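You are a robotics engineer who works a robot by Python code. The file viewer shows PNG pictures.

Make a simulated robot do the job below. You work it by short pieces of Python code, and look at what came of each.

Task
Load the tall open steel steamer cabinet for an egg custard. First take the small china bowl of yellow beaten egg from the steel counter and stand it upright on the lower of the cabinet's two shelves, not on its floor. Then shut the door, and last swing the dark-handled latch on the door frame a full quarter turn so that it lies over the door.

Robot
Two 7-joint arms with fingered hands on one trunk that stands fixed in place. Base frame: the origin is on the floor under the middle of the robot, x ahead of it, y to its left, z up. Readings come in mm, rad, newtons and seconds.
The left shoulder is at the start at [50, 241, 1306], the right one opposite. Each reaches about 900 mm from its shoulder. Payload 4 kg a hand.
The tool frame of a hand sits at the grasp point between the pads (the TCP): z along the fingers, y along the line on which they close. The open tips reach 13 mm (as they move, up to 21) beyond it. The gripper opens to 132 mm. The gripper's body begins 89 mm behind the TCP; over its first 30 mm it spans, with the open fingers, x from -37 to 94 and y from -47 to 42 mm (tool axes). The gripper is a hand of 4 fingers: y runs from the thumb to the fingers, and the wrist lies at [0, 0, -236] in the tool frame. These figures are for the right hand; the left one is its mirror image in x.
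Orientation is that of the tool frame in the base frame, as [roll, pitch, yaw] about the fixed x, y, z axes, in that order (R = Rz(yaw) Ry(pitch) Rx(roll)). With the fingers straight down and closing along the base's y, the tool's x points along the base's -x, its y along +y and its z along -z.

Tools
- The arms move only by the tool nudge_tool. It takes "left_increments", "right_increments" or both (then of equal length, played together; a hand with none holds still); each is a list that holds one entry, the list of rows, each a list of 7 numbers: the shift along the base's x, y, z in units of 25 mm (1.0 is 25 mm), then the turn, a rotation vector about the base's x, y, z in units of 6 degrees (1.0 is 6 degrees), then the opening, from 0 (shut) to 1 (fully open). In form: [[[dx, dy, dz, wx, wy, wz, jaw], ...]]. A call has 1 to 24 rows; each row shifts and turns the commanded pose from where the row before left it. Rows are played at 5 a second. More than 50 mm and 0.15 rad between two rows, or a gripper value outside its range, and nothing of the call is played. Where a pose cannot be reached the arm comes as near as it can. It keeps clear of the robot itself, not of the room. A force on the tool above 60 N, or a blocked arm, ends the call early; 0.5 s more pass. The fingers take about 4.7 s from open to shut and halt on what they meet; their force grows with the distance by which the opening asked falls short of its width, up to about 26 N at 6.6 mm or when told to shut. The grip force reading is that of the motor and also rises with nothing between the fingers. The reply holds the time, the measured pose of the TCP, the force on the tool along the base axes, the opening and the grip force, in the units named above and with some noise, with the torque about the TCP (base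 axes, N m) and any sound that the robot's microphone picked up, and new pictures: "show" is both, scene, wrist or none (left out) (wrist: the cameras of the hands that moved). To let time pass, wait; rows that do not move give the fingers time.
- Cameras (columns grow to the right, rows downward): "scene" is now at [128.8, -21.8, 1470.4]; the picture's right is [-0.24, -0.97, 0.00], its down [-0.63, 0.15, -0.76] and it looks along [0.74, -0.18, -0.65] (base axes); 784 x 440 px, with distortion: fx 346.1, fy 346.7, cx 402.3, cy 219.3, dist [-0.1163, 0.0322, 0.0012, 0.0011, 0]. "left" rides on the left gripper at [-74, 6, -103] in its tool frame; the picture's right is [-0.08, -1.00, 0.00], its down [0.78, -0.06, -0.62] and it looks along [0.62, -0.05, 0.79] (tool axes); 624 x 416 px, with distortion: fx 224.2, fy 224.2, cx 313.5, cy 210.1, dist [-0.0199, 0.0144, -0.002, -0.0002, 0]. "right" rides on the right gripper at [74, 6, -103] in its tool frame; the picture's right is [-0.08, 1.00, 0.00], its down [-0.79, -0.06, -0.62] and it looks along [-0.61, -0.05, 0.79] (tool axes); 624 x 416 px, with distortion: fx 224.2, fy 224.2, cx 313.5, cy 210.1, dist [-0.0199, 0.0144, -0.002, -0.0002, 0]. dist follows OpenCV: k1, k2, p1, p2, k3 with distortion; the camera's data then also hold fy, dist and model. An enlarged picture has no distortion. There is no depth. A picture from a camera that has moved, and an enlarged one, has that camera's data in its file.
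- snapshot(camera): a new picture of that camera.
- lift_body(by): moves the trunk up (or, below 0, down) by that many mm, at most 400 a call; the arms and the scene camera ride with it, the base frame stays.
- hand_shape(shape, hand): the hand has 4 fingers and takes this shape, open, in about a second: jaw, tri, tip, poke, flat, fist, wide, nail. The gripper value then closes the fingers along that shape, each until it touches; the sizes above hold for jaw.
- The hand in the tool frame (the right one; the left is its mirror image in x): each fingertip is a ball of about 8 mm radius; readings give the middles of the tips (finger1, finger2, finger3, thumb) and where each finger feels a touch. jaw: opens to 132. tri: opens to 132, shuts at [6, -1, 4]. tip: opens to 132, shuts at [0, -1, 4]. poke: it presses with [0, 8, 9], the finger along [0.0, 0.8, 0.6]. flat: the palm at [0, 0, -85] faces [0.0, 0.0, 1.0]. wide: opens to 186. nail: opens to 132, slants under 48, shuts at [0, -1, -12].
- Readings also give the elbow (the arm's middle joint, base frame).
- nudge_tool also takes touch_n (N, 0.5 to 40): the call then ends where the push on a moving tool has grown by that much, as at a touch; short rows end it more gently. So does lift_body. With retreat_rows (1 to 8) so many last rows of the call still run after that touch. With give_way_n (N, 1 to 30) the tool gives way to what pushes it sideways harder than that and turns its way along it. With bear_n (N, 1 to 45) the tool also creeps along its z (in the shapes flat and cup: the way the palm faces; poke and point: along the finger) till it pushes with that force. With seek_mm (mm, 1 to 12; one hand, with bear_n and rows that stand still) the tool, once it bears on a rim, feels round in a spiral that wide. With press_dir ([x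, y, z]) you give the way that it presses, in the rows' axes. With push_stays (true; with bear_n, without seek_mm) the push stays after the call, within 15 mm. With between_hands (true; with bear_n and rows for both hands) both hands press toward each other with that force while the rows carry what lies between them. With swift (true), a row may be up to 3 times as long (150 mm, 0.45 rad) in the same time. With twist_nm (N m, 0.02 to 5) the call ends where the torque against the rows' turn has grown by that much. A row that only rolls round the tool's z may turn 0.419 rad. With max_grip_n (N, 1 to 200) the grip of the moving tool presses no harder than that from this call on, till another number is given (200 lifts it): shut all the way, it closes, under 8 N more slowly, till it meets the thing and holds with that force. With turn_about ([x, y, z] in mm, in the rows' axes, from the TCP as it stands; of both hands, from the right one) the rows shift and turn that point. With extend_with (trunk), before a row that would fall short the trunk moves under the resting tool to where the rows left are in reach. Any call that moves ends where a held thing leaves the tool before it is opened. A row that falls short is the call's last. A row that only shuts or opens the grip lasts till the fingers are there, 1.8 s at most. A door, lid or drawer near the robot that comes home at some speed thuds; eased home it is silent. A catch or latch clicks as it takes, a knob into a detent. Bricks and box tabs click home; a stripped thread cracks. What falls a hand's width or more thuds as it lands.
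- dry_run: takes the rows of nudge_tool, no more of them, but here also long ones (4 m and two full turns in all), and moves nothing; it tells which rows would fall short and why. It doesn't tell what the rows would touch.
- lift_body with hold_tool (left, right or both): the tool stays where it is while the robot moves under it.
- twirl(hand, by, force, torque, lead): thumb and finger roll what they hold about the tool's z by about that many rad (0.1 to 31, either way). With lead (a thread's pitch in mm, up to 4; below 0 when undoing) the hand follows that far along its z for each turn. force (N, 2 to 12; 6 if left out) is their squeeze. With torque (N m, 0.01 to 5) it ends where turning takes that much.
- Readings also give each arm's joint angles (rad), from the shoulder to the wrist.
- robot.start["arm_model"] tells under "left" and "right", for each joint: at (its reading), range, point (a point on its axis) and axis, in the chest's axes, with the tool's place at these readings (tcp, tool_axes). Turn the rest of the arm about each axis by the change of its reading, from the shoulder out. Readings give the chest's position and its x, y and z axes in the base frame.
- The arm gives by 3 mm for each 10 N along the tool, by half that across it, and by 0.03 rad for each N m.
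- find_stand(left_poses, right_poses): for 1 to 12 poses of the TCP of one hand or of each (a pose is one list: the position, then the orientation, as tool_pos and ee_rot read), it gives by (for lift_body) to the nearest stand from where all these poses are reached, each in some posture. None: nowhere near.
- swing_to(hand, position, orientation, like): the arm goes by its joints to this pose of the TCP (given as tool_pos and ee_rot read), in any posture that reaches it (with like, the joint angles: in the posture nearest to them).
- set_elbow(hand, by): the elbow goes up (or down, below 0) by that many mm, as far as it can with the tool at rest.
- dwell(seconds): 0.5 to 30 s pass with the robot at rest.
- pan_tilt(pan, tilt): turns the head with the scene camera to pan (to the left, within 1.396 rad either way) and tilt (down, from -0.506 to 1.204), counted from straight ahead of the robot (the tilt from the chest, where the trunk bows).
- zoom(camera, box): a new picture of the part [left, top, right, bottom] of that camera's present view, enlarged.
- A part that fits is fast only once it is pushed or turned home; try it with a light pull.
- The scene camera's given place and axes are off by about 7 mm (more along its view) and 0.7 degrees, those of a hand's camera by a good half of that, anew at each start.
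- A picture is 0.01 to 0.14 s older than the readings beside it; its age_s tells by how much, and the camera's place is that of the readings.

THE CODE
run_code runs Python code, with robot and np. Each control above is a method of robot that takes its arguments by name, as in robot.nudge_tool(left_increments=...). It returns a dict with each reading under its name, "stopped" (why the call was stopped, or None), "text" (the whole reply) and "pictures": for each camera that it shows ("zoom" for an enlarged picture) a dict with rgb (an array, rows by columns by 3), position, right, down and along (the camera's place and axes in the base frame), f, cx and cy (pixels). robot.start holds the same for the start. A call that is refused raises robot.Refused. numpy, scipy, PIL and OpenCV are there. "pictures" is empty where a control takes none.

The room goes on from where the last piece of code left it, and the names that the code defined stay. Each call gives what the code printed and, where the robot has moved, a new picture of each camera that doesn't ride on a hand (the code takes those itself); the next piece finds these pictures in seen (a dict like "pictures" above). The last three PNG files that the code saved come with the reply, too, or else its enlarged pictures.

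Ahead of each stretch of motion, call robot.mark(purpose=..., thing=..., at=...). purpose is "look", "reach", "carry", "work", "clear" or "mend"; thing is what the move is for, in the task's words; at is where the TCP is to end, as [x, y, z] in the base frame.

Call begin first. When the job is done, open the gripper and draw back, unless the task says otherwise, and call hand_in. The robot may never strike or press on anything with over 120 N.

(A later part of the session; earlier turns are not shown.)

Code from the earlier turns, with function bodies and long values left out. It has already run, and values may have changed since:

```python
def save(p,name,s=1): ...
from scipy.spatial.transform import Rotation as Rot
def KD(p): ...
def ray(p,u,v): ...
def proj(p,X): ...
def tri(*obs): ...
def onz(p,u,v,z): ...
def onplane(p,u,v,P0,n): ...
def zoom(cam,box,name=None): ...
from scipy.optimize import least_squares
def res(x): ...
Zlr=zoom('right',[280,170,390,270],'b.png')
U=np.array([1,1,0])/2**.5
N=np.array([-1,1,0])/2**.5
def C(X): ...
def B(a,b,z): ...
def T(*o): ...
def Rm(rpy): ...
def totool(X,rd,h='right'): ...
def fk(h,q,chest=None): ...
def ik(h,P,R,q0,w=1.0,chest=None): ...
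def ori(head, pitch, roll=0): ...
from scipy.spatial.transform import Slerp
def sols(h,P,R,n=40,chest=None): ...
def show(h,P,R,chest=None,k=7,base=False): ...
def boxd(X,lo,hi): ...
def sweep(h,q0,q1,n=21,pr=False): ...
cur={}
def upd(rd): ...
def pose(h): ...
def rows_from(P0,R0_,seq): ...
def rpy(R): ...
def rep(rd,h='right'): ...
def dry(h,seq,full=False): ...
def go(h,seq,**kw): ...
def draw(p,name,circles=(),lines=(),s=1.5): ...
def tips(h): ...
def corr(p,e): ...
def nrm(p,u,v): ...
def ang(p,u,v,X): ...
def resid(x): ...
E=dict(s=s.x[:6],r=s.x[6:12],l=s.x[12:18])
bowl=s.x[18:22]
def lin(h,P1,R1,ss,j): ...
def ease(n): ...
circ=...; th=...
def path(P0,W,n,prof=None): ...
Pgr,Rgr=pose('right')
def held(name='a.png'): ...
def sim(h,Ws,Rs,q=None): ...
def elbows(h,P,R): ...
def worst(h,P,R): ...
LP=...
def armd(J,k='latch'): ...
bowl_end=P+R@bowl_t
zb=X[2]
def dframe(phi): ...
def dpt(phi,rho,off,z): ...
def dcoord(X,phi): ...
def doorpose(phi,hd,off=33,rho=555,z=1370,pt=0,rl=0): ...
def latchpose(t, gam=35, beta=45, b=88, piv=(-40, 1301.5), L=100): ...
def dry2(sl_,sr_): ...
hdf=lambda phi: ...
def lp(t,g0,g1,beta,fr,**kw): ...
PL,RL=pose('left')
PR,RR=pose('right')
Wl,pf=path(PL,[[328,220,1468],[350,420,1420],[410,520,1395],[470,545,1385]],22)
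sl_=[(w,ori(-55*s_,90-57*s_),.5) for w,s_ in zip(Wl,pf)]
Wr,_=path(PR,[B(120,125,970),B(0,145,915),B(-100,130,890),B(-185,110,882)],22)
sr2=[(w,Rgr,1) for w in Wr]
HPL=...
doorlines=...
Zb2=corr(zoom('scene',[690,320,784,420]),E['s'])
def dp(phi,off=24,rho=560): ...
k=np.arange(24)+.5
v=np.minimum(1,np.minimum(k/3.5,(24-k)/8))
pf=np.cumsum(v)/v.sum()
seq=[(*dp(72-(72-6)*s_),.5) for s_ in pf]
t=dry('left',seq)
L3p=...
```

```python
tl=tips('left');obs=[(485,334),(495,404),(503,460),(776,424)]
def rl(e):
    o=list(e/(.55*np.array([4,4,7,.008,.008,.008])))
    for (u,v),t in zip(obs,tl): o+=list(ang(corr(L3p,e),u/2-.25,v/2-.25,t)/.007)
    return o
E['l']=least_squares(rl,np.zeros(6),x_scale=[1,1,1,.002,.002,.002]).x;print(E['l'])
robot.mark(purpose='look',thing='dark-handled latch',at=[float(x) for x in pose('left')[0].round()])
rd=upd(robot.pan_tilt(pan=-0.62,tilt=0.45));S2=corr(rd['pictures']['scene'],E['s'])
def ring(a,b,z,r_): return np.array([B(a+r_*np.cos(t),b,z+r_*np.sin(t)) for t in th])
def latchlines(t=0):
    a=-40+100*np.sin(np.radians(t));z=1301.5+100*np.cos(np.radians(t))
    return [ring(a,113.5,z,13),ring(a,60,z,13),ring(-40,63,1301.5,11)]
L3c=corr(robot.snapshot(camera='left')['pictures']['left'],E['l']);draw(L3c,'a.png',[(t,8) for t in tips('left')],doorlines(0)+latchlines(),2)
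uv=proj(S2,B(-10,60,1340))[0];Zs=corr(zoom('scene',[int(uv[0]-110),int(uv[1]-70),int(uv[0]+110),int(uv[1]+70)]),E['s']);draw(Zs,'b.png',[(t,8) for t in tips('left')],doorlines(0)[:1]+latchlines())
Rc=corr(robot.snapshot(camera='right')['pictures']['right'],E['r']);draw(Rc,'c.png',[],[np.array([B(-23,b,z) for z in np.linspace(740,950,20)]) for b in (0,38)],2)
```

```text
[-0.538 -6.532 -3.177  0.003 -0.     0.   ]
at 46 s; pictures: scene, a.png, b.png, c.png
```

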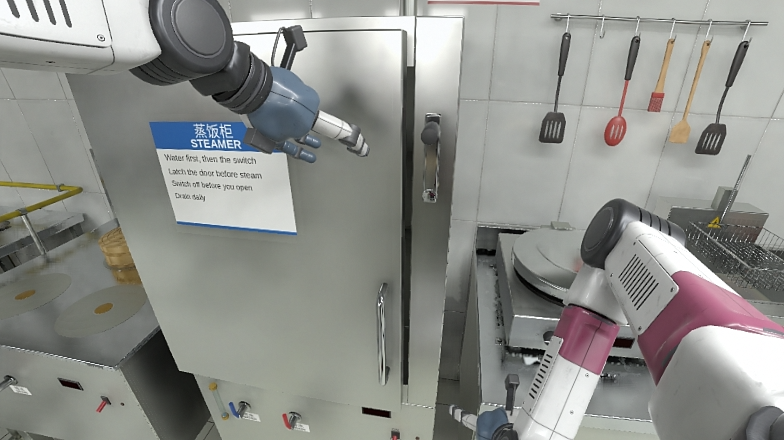

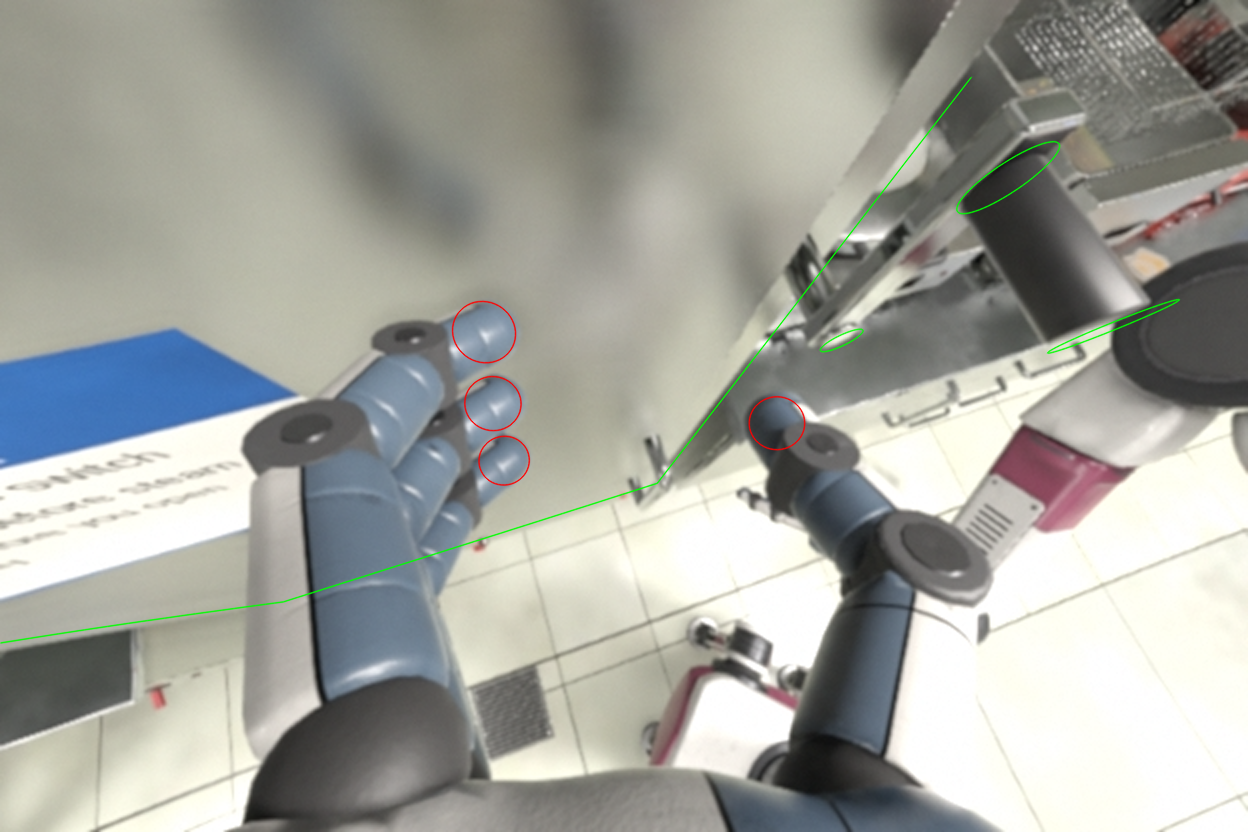

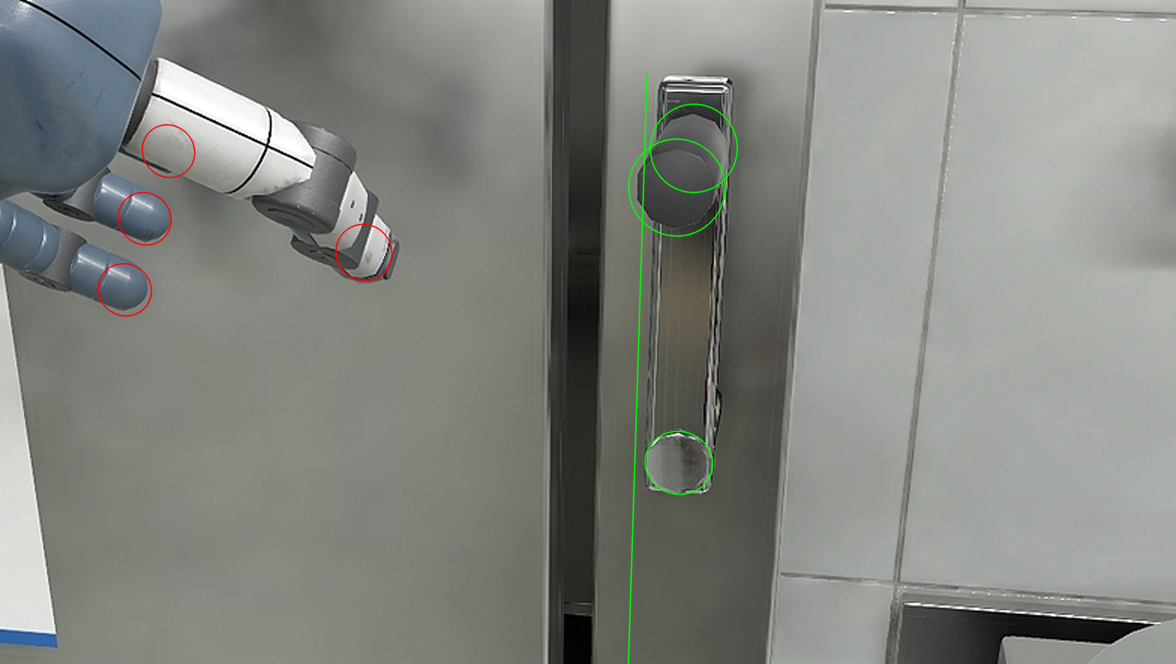

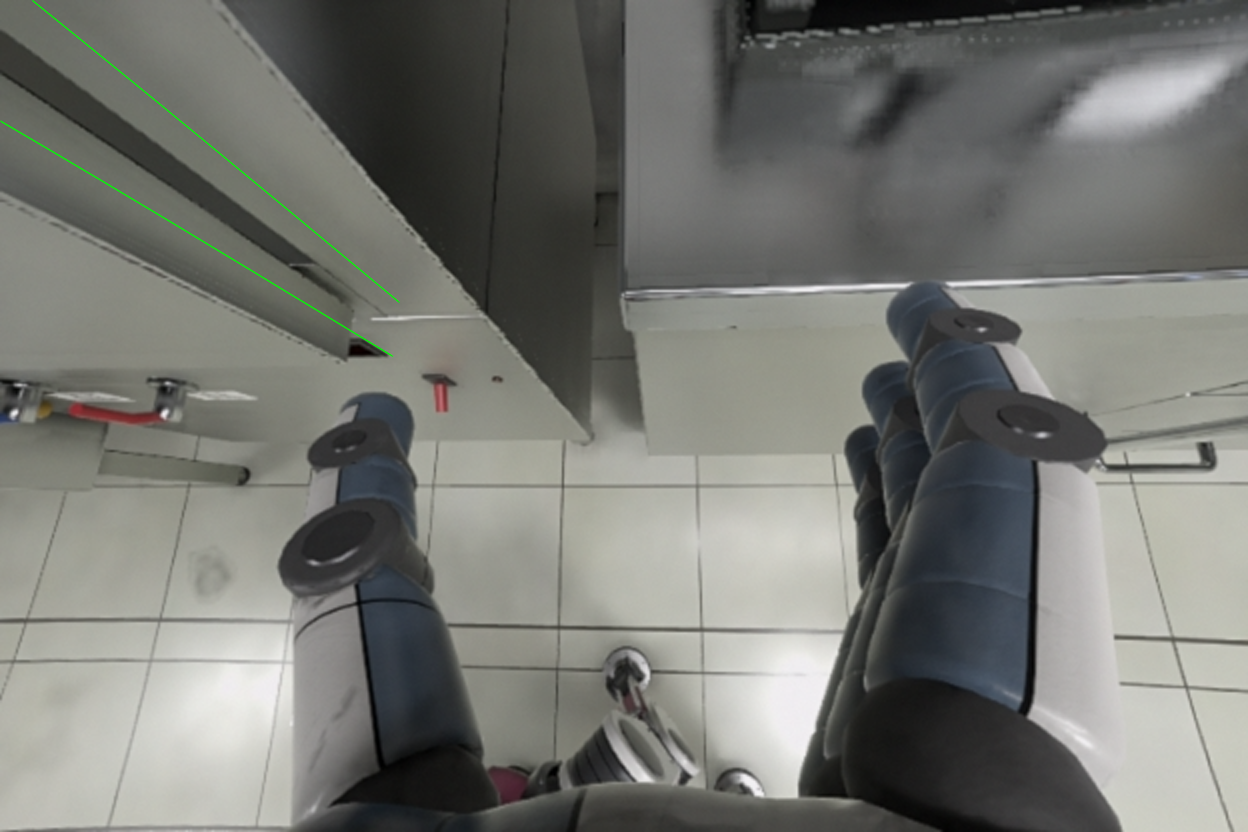

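```python
def ab_int(*obs):
    A=[];b=[]
    for p,u,v in obs:
        o,d=ray(p,u,v);o=C(o)[:2];d=np.array([d@U,d@N]);n=np.array([-d[1],d[0]])/np.linalg.norm(d);A.append(n);b.append(n@o)
    return np.linalg.lstsq(np.array(A),np.array(b),rcond=None)[0]
print('outer edge',ab_int((Zs,553/1.5,300/1.5),(Rc,10/2,200/2)),ab_int((Zs,553/1.5,300/1.5),(L3c,870/2,135/2)))
print('inner edge',ab_int((Zs,567/1.5,300/1.5),(Rc,10/2,82/2)))
print('opening edge',ab_int((Zs,600/1.5,300/1.5),(Rc,10/2,38/2)))
print('cab corner',ab_int((Zs,795/1.5,300/1.5),(Rc,300/2,100/2)))
print('knob end',T((Zs,678/1.5,187/1.5),(L3c,1097/2,322/2),(corr(Zlr,E['r']),412,178)))
print('cap',T((Zs,678/1.5,463/1.5),(corr(Zlr,E['r']),271,93)))
Za=corr(zoom('right',[90,90,260,200],'a.png'),E['r']);Zt=corr(zoom('scene',[330,0,480,70],'b.png'),E['s']);Zq=corr(zoom('left',[370,30,600,190],'c.png'),E['l'])
```

```text
outer edge [ 4.582 44.187] [ 4.966 41.822]
inner edge [5.588 7.505]
opening edge [-5.301  1.877]
cab corner [-73.093   0.41 ]
knob end (array([ -39.677,  112.091, 1400.999]), [0.8, 1.1, 1.3])
cap (array([ -39.782,   62.963, 1301.416]), [0.2, 0.2])
at 46 s; pictures: a.png, b.png, c.png
```

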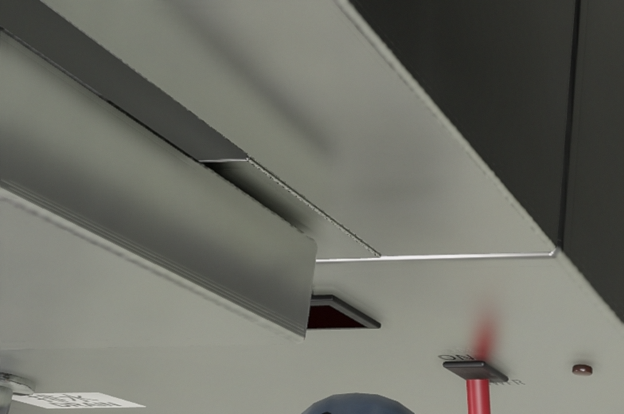

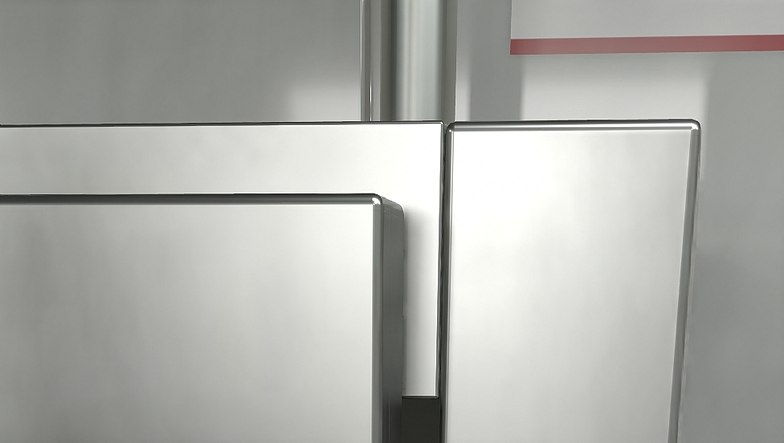

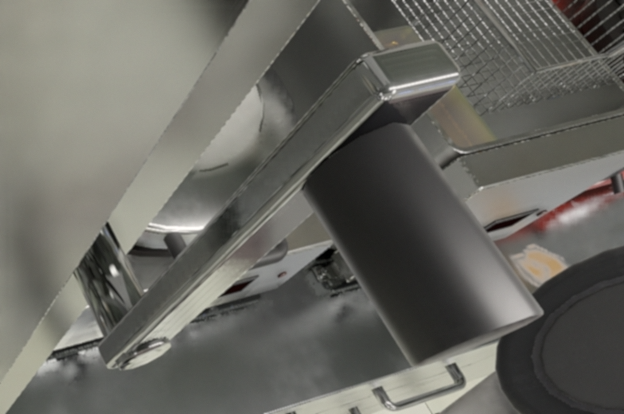

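```python
print('lever back/front',C(onplane(Zq,360,58,B(-28,0,0),U)),C(onplane(Zq,386,99,B(-28,0,0),U)))
print('door bottom outer edge',[C(onz(p,u,v,zb)).round(1) for p,u,v in ((Za,304,337),(Za,10,349),(S2,182,372),(S2,400,396),(L3c,600/2,505/2),(L3c,490/2,539/2))])
lk=dict(b=93,piv=(-39.7,1301.4),L=99.8)
def lq(t,g=46,beta=-35,fr=.75):
    P,R=lp(t,g,g,beta,fr,**lk);return P-R@np.array([0,-.5,1.5]),R
for g,beta,fr in ((46,-35,.75),(46,-40,.6),(48,-38,1),(45,-30,.55)):
    P0_,R0_=lq(0,g,beta,fr);PL,RL=pose('left')
    W,pf=path(PL,[B(55,130,1412),P0_-R0_[:,2]*55],9);sl=Slerp([0,1],Rot.from_matrix([RL,R0_]))
    s1=[(w,sl(min(s_,1)).as_matrix(),.5) for w,s_ in zip(W,pf)]
    s2=[(*lq(t,g,beta,fr),.5) for t in (0,15,30,45,60,75,90,97)];Pe,Re=lq(90,g,beta,fr);s2+=[(Pe-Re[:,2]*60,Re,.5),(Pe-Re[:,2]*60+N*110,Re,.5)]
    tp_=np.array([C(P+np.array(cur['left_fingertips'])@R.T) for P,R,_ in s1]).reshape(-1,3)
    q=np.array(cur['left_joint angles']);Q=[]
    for P,R,_ in s2: q,e=ik('left',P,R,q);Q.append(q)
    Q=np.array(Q);print(g,beta,fr,dry('left',s1+s2)[:125],'tip clearance',np.linalg.norm(tp_[:,None]-LP[None],axis=2).min());print('   q5',Q[:,4].round(2),'q6',Q[:,5].round(2))
```

```text
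lever back/front [ -28.      49.224 1419.657] [ -28.      60.251 1419.117]
door bottom outer edge [array([  7. ,  42. , 740.8]), array([117.9,  44.4, 740.8]), array([604.2,  47.5, 740.8]), array([ 14.5,  -0.7, 740.8]), array([ 80.7,  45.6, 740.8]), array([266.8,  43.9, 740.8])]
46 -35 0.75 every row is in reach tip clearance 38.109594900502884
   q5 [-0.23 -0.19 -0.15 -0.12 -0.08 -0.04 -0.    0.02 -0.    0.  ] q6 [-0.58 -0.52 -0.47 -0.43 -0.41 -0.4  -0.41 -0.43 -0.44 -0.28]
46 -40 0.6 every row is in reach tip clearance 39.91844228996943
   q5 [-0.2  -0.17 -0.14 -0.11 -0.09 -0.06 -0.03 -0.02 -0.03 -0.03] q6 [-0.54 -0.5  -0.46 -0.44 -0.42 -0.41 -0.41 -0.42 -0.43 -0.27]
48 -38 1 every row is in reach tip clearance 39.21233504700076
   q5 [-0.22 -0.16 -0.1  -0.05  0.01  0.07  0.14  0.17  0.13  0.14] q6 [-0.62 -0.54 -0.48 -0.44 -0.43 -0.45 -0.5  -0.53 -0.53 -0.36]
45 -30 0.55 every row is in reach tip clearance 36.43895747849365
   q5 [-0.26 -0.23 -0.21 -0.18 -0.16 -0.14 -0.12 -0.11 -0.12 -0.12] q6 [-0.58 -0.54 -0.49 -0.45 -0.42 -0.39 -0.38 -0.37 -0.4  -0.24]
at 46 s; pictures: scene
```

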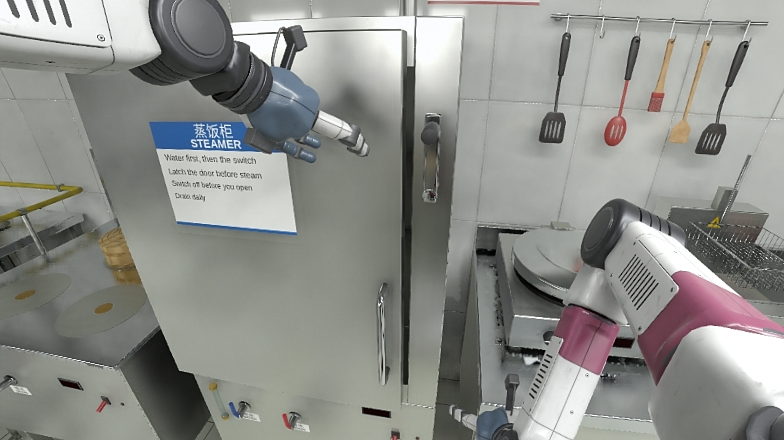

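```python
lk['b']=95
LQ=lambda t:lq(t,48,-38,1)
P0_,R0_=LQ(0);PL,RL=pose('left')
W,pf=path(PL,[B(55,125,1410),P0_-R0_[:,2]*48,P0_-R0_[:,2]*20,P0_],13);sl=Slerp([0,1],Rot.from_matrix([RL,R0_]))
s1=[(w,sl(min(s_/.65,1)).as_matrix(),.5 if s_<.85 else .36) for w,s_ in zip(W,pf)]
tp_=np.array([C(P+np.array(cur['left_fingertips'])@R.T) for P,R,_ in s1]).reshape(-1,3);cl=np.linalg.norm(tp_[:,None]-LP[None],axis=2).min()
t=dry('left',s1+[(*LQ(t),.5) for t in (15,30,45,60,75,90,96)]);print(t,cl)
if t.startswith('every') and cl>18:
    robot.mark(purpose='reach',thing='dark-handled latch',at=[float(x) for x in P0_.round()])
    rd=go('left',s1);print(pose('left')[0]-P0_,rd.get('left_touch'))
    if rd['stopped'] is None and np.linalg.norm(pose('left')[0]-P0_)<4:
        rd=robot.nudge_tool(left_increments=[[[0,0,0,0,0,0,0.0]]],max_grip_n=12);rep(rd,'left');print(rd.get('left_touch'),rd['left_fingertips'])
    L4=corr(robot.snapshot(camera='left')['pictures']['left'],E['l']);draw(L4,'a.png',[],latchlines(),2)
    Zs=corr(zoom('scene',[310,80,530,220]),E['s']);draw(Zs,'b.png',[],latchlines())
```

```text
every row is in reach 28.902259853061636
stopped None | t 49.3 | C [ -39.5   97.  1404.8] base [ 466.5 -346.3 1404.8] z [ 0.145 -0.797 -0.586] F [0.1, 1.1, 0.3] T [0.01, 0.0, 0.02] w 47.5 gf 0.1 
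  q [2.335, -0.255, 1.243, 1.054, -0.384, -0.644, 2.07] elbow [ 171.  556. 1525.]
[-1.307  0.123  3.029] None
stopped None | t 51.6 | C [ -40.2   95.5 1401.8] base [ 467.1 -347.9 1401.8] z [ 0.148 -0.797 -0.586] F [-0.2, 0.8, -0.1] T [-0.02, -0.02, 0.1] w 13.1 gf 11.7 
  q [2.337, -0.257, 1.241, 1.058, -0.384, -0.639, 2.073] elbow [ 168.  556. 1523.]
[[-18.1, 11.1, 12.8], [-1.7, 13.1, 3.7], [20.6, 5.6, 0.2], [0.0, -9.2, 4.0]] [[-23.0, 13.3, 4.8], [-0.2, 19.5, 5.1], [23.2, 7.7, 5.2], [0.0, -16.1, 2.6]]
at 52 s; pictures: scene, a.png, b.png
```

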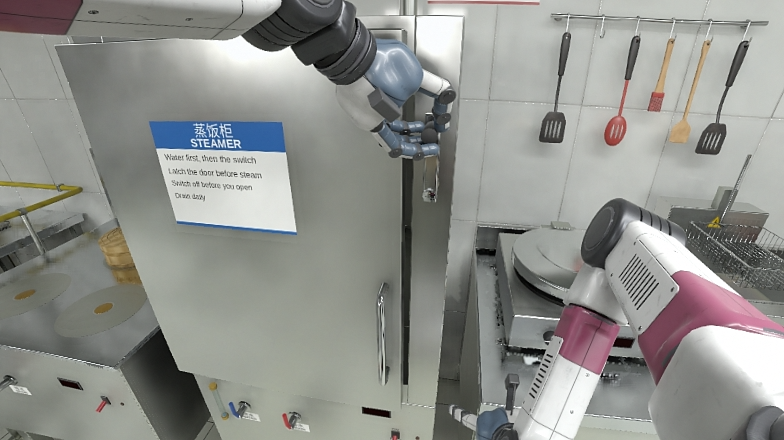

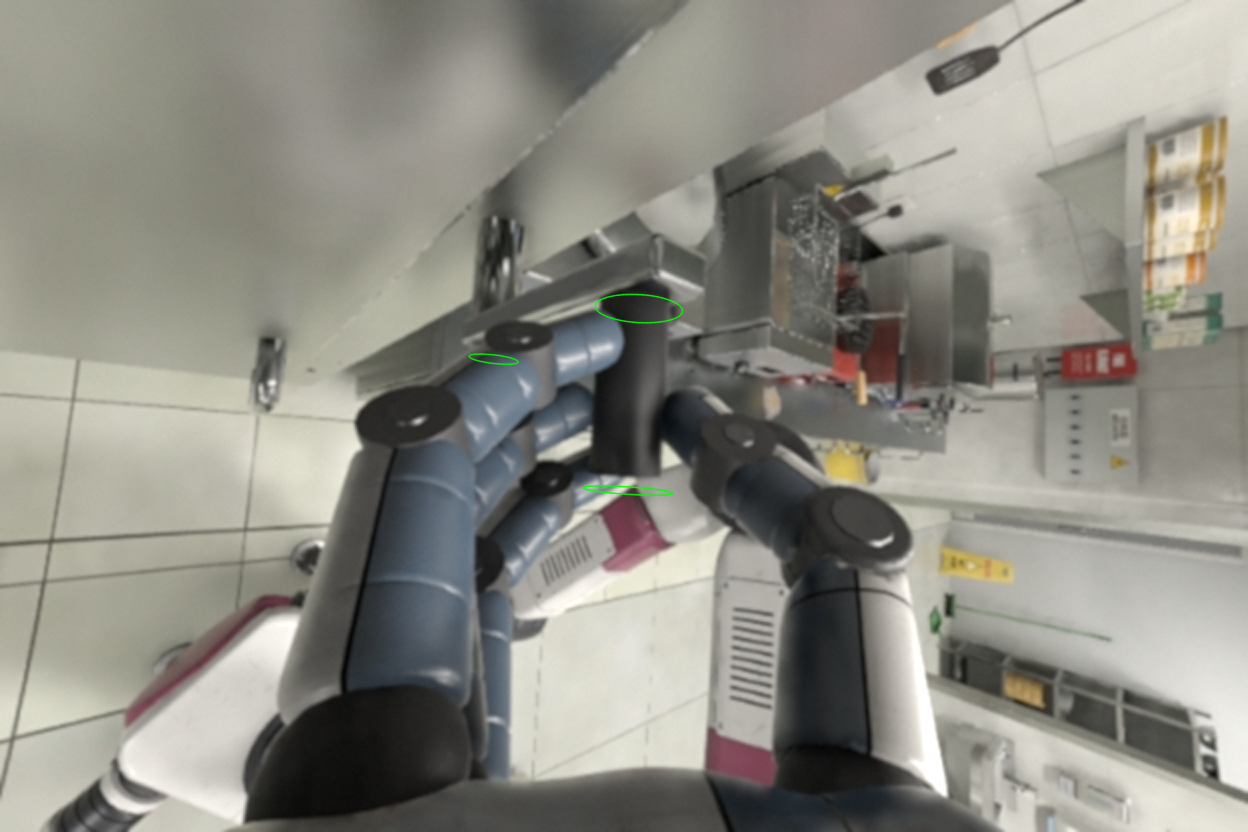

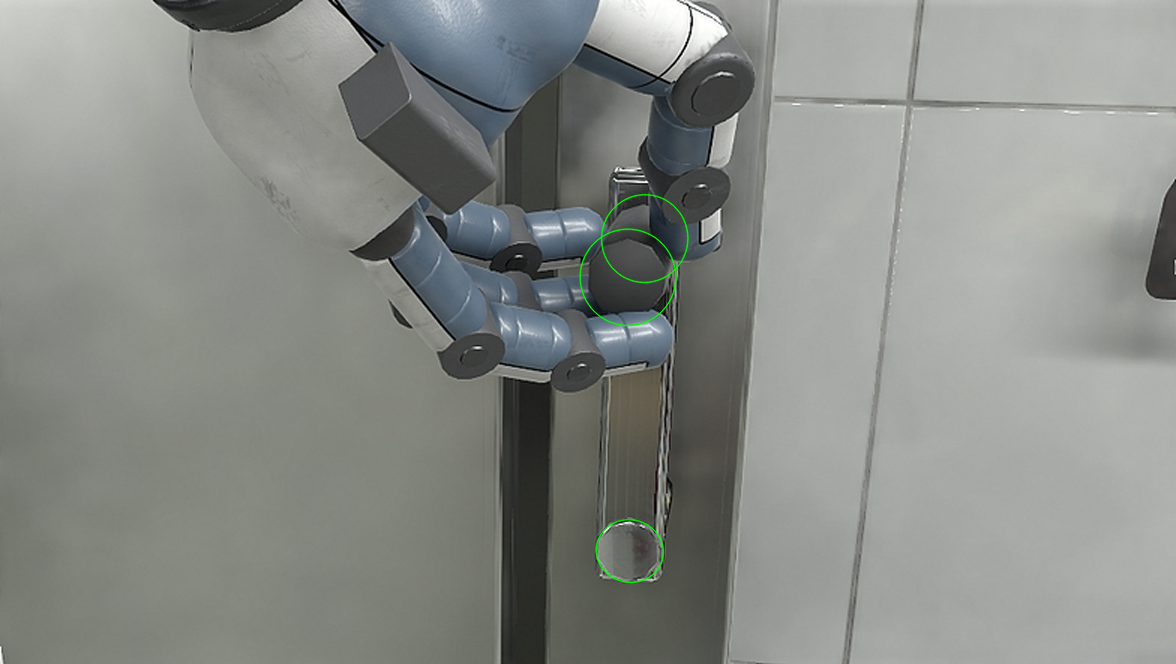

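```python
PG,RG=pose('left');piv=B(-39.7,0,1301.4)
def LT(t): Q=Rot.from_rotvec(N*np.radians(t)).as_matrix();return piv+Q@(PG-piv),Q@RG
robot.mark(purpose='work',thing='dark-handled latch',at=[float(x) for x in LT(90)[0].round()])
seq=[(*LT(t),0) for t in np.linspace(0,90.5,17)[1:]];t=dry('left',seq);print(t)
if t.startswith('every'):
    rd=go('left',seq,touch_n=16);print(rd.get('left_touch'),rd['left_fingertips'],[l_ for l_ in rd['text'].split('\n') if 'hear' in l_])
    L5=corr(robot.snapshot(camera='left')['pictures']['left'],E['l']);draw(L5,'a.png',[],latchlines(90),2)
    Zs=corr(zoom('scene',[320,140,480,240]),E['s']);draw(Zs,'b.png',[],latchlines(90))
```

```text
every row is in reach
stopped None | t 58.4 | C [  63.6   96.7 1303. ] base [ 539.6 -273.6 1303. ] z [ 0.061 -0.887  0.459] F [-0.8, 3.7, 1.9] T [0.01, 0.1, 0.02] w 13.2 gf 11.3 
  q [1.056, -0.044, 2.016, 1.213, 0.003, -0.492, 1.548] elbow [ 266.  563. 1151.]
[[-18.1, 9.5, 12.5], [-1.8, 12.1, 5.1], [18.7, 6.2, 0.7], [1.3, -10.1, 4.1]] [[-22.3, 12.3, 5.3], [-0.2, 18.3, 4.7], [23.7, 6.8, 4.9], [0.0, -16.1, 2.6]] []
at 58 s; pictures: scene, a.png, b.png
```

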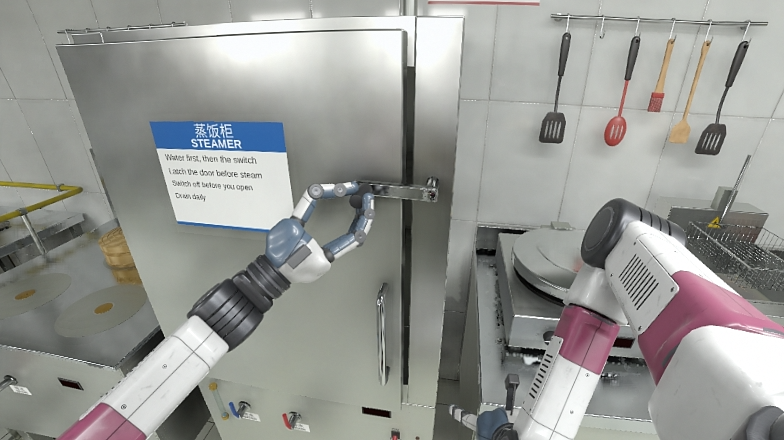

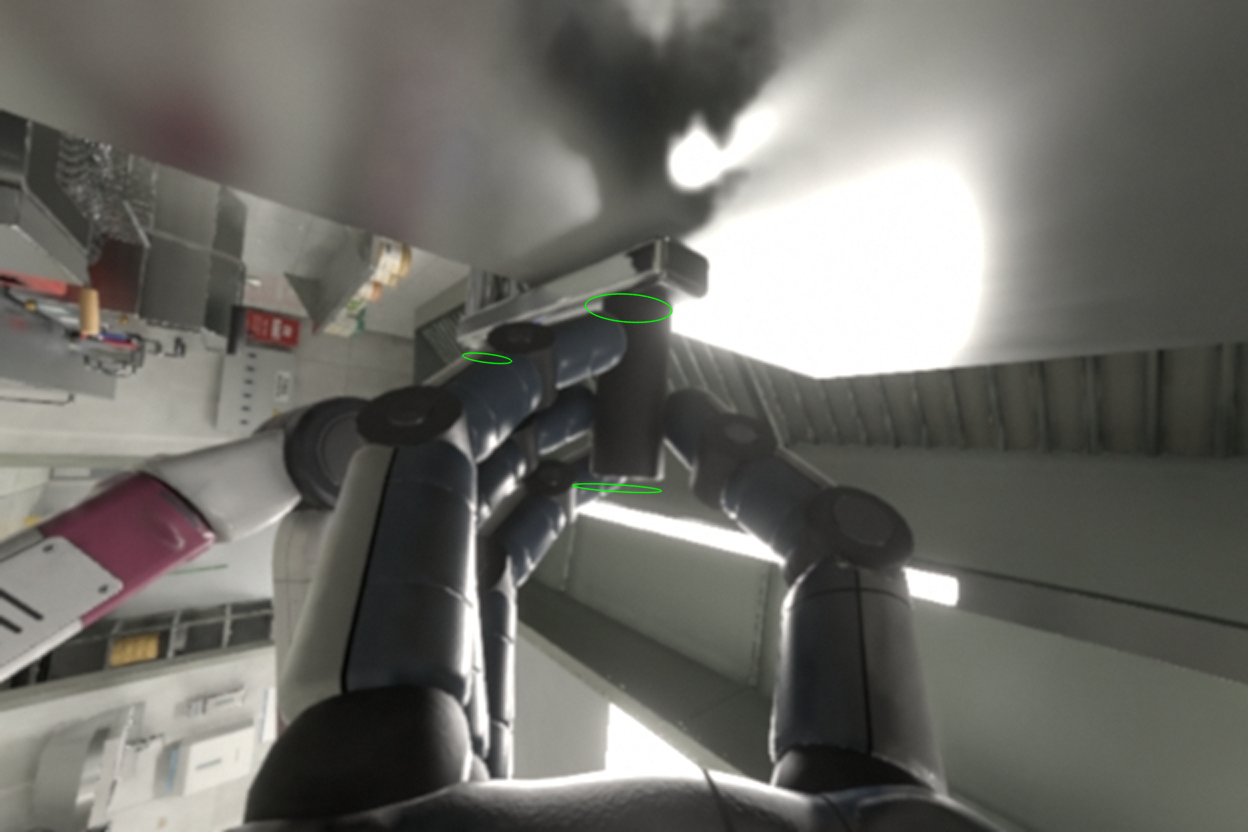

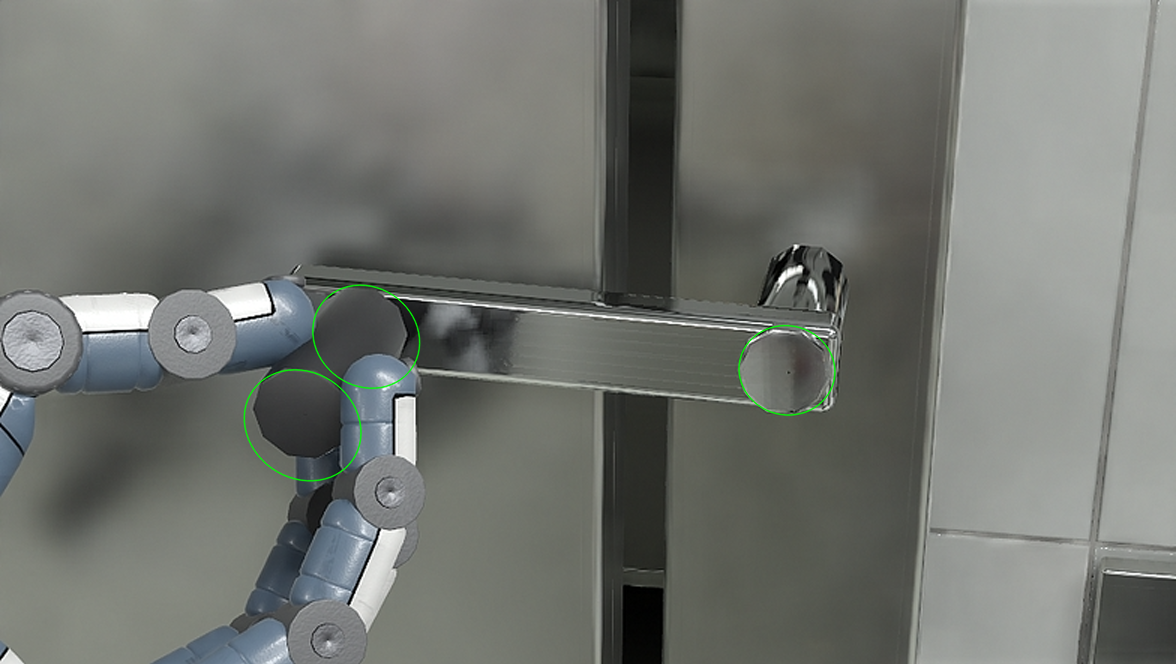

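```python
def lever_angle(p,p1,p2,b=60):
    A=C(onplane(p,*p1,B(0,b,0),N));B_=C(onplane(p,*p2,B(0,b,0),N));d=A-B_;return np.degrees(np.arctan2(d[0],d[2]))
print('before',lever_angle(Zs,(420/1.5,374/1.5),(750/1.5,405/1.5)))
rows=rows_from(*LT(90.5),[(*LT(t),0) for t in (91.7,92.9,94)])
rd=robot.nudge_tool(left_increments=[rows],touch_n=8);rep(rd,'left');print([l_ for l_ in rd['text'].split('\n') if 'hear' in l_])
Zs=corr(zoom('scene',[320,140,480,240]),E['s']);draw(Zs,'b.png',[],latchlines(90)+[np.array([B(a,60,1290.4) for a in (-60,100)])])
```

```text
before 88.56248512433113
stopped None | t 59.5 | C [  63.1   96.  1297.8] base [ 539.7 -274.5 1297.8] z [ 0.08  -0.862  0.501] F [2.1, 1.6, 5.7] T [0.03, 0.04, 0.05] w 13.2 gf 12.0 
  q [1.007, -0.068, 2.049, 1.203, 0.023, -0.51, 1.518] elbow [ 254.  560. 1133.]
[]
at 60 s; pictures: scene, b.png
```

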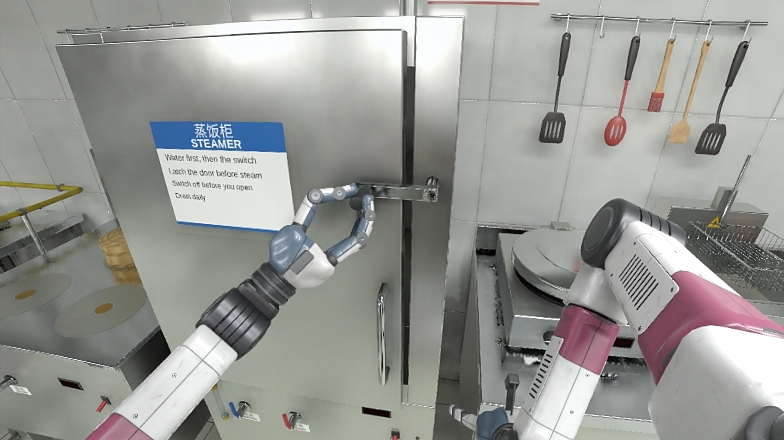

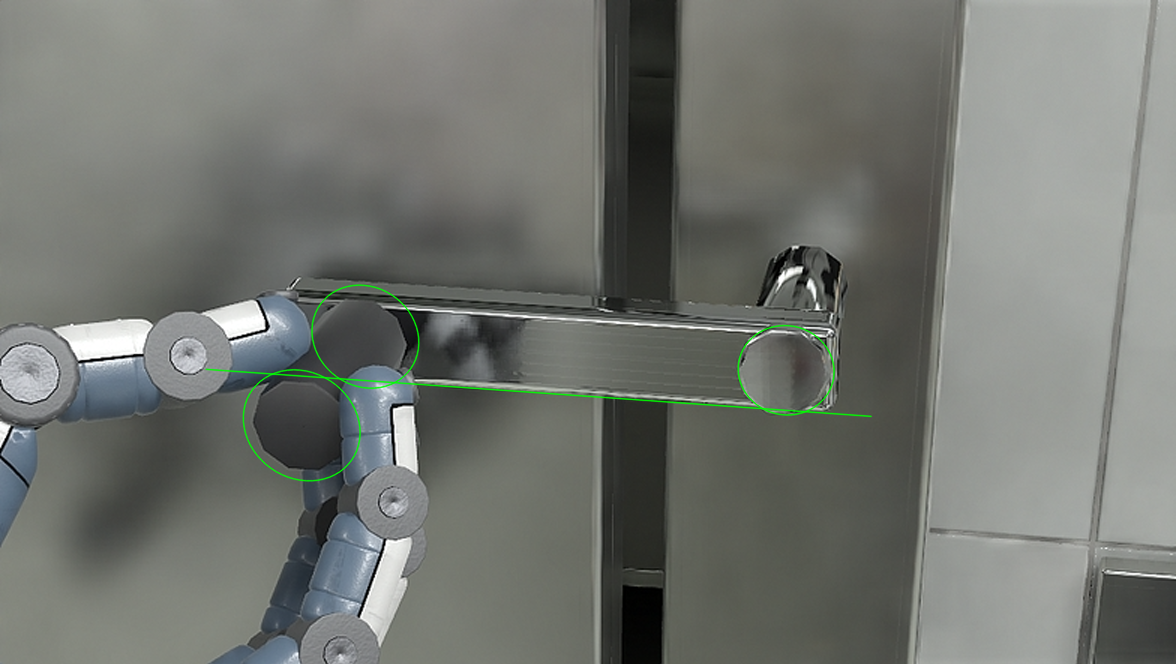

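```python
P,R=pose('left');Pe=P-R[:,2]*45+N*120
robot.mark(purpose='clear',thing='dark-handled latch',at=[float(x) for x in Pe.round()])
rd=robot.nudge_tool(left_increments=[[[0,0,0,0,0,0,0.5]]]);rep(rd,'left');print(rd.get('left_touch'))
if rd['left_width']>45:
    P,R=pose('left');W,_=path(P,[P+N*35-R[:,2]*20,Pe],9);seq=[(w,R,1.0) for w in W];t=dry('left',seq);print(t)
    if t.startswith('every'): rd=go('left',seq)
Zs=corr(zoom('scene',[320,140,480,240]),E['s']);draw(Zs,'b.png',[],latchlines(90)+[np.array([B(a,60,1290.4) for a in (-60,100)])])
Za=zoom('right',[90,90,260,200],'a.png')
```

```text
stopped None | t 61.9 | C [  62.9   96.1 1298.1] base [ 539.5 -274.6 1298.1] z [ 0.08  -0.862  0.501] F [0.0, 1.0, -0.4] T [-0.02, 0.01, 0.03] w 65.1 gf 0.1 
  q [1.007, -0.068, 2.049, 1.203, 0.024, -0.51, 1.518] elbow [ 255.  562. 1138.]
None
every row is in reach
stopped None | t 64.2 | C [  87.2  246.1 1274.2] base [ 450.6 -151.3 1274.2] z [ 0.076 -0.864  0.498] F [-1.1, 0.1, 0.0] T [0.0, -0.02, 0.02] w 130.5 gf 0.0 
  q [0.792, 0.339, 2.059, 1.824, 0.072, -0.349, 1.468] elbow [ 321.  692. 1083.]
at 64 s; pictures: scene, b.png, a.png
```

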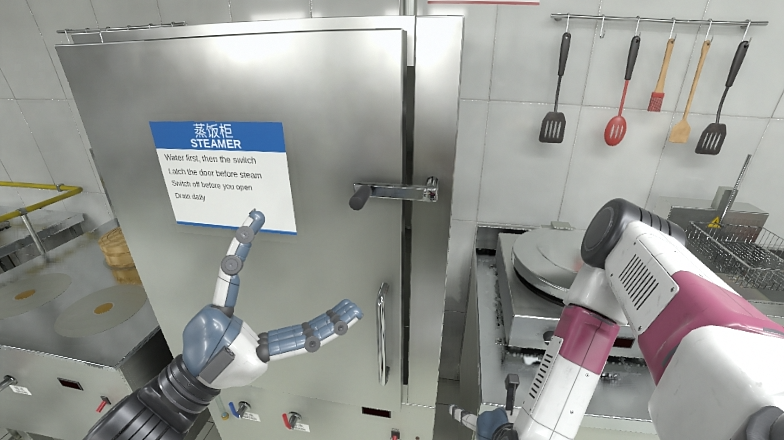

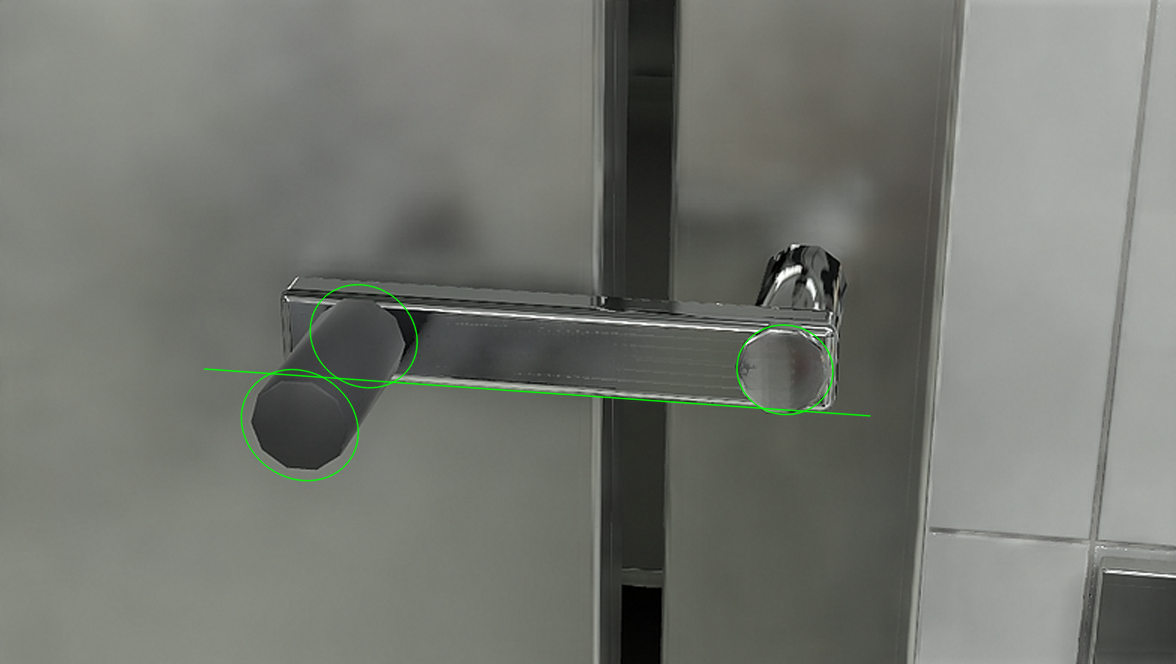

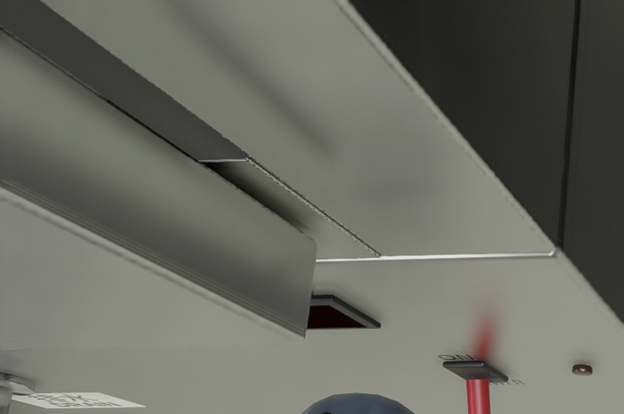

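Request:
hand_in()

```text
Handed in.
```

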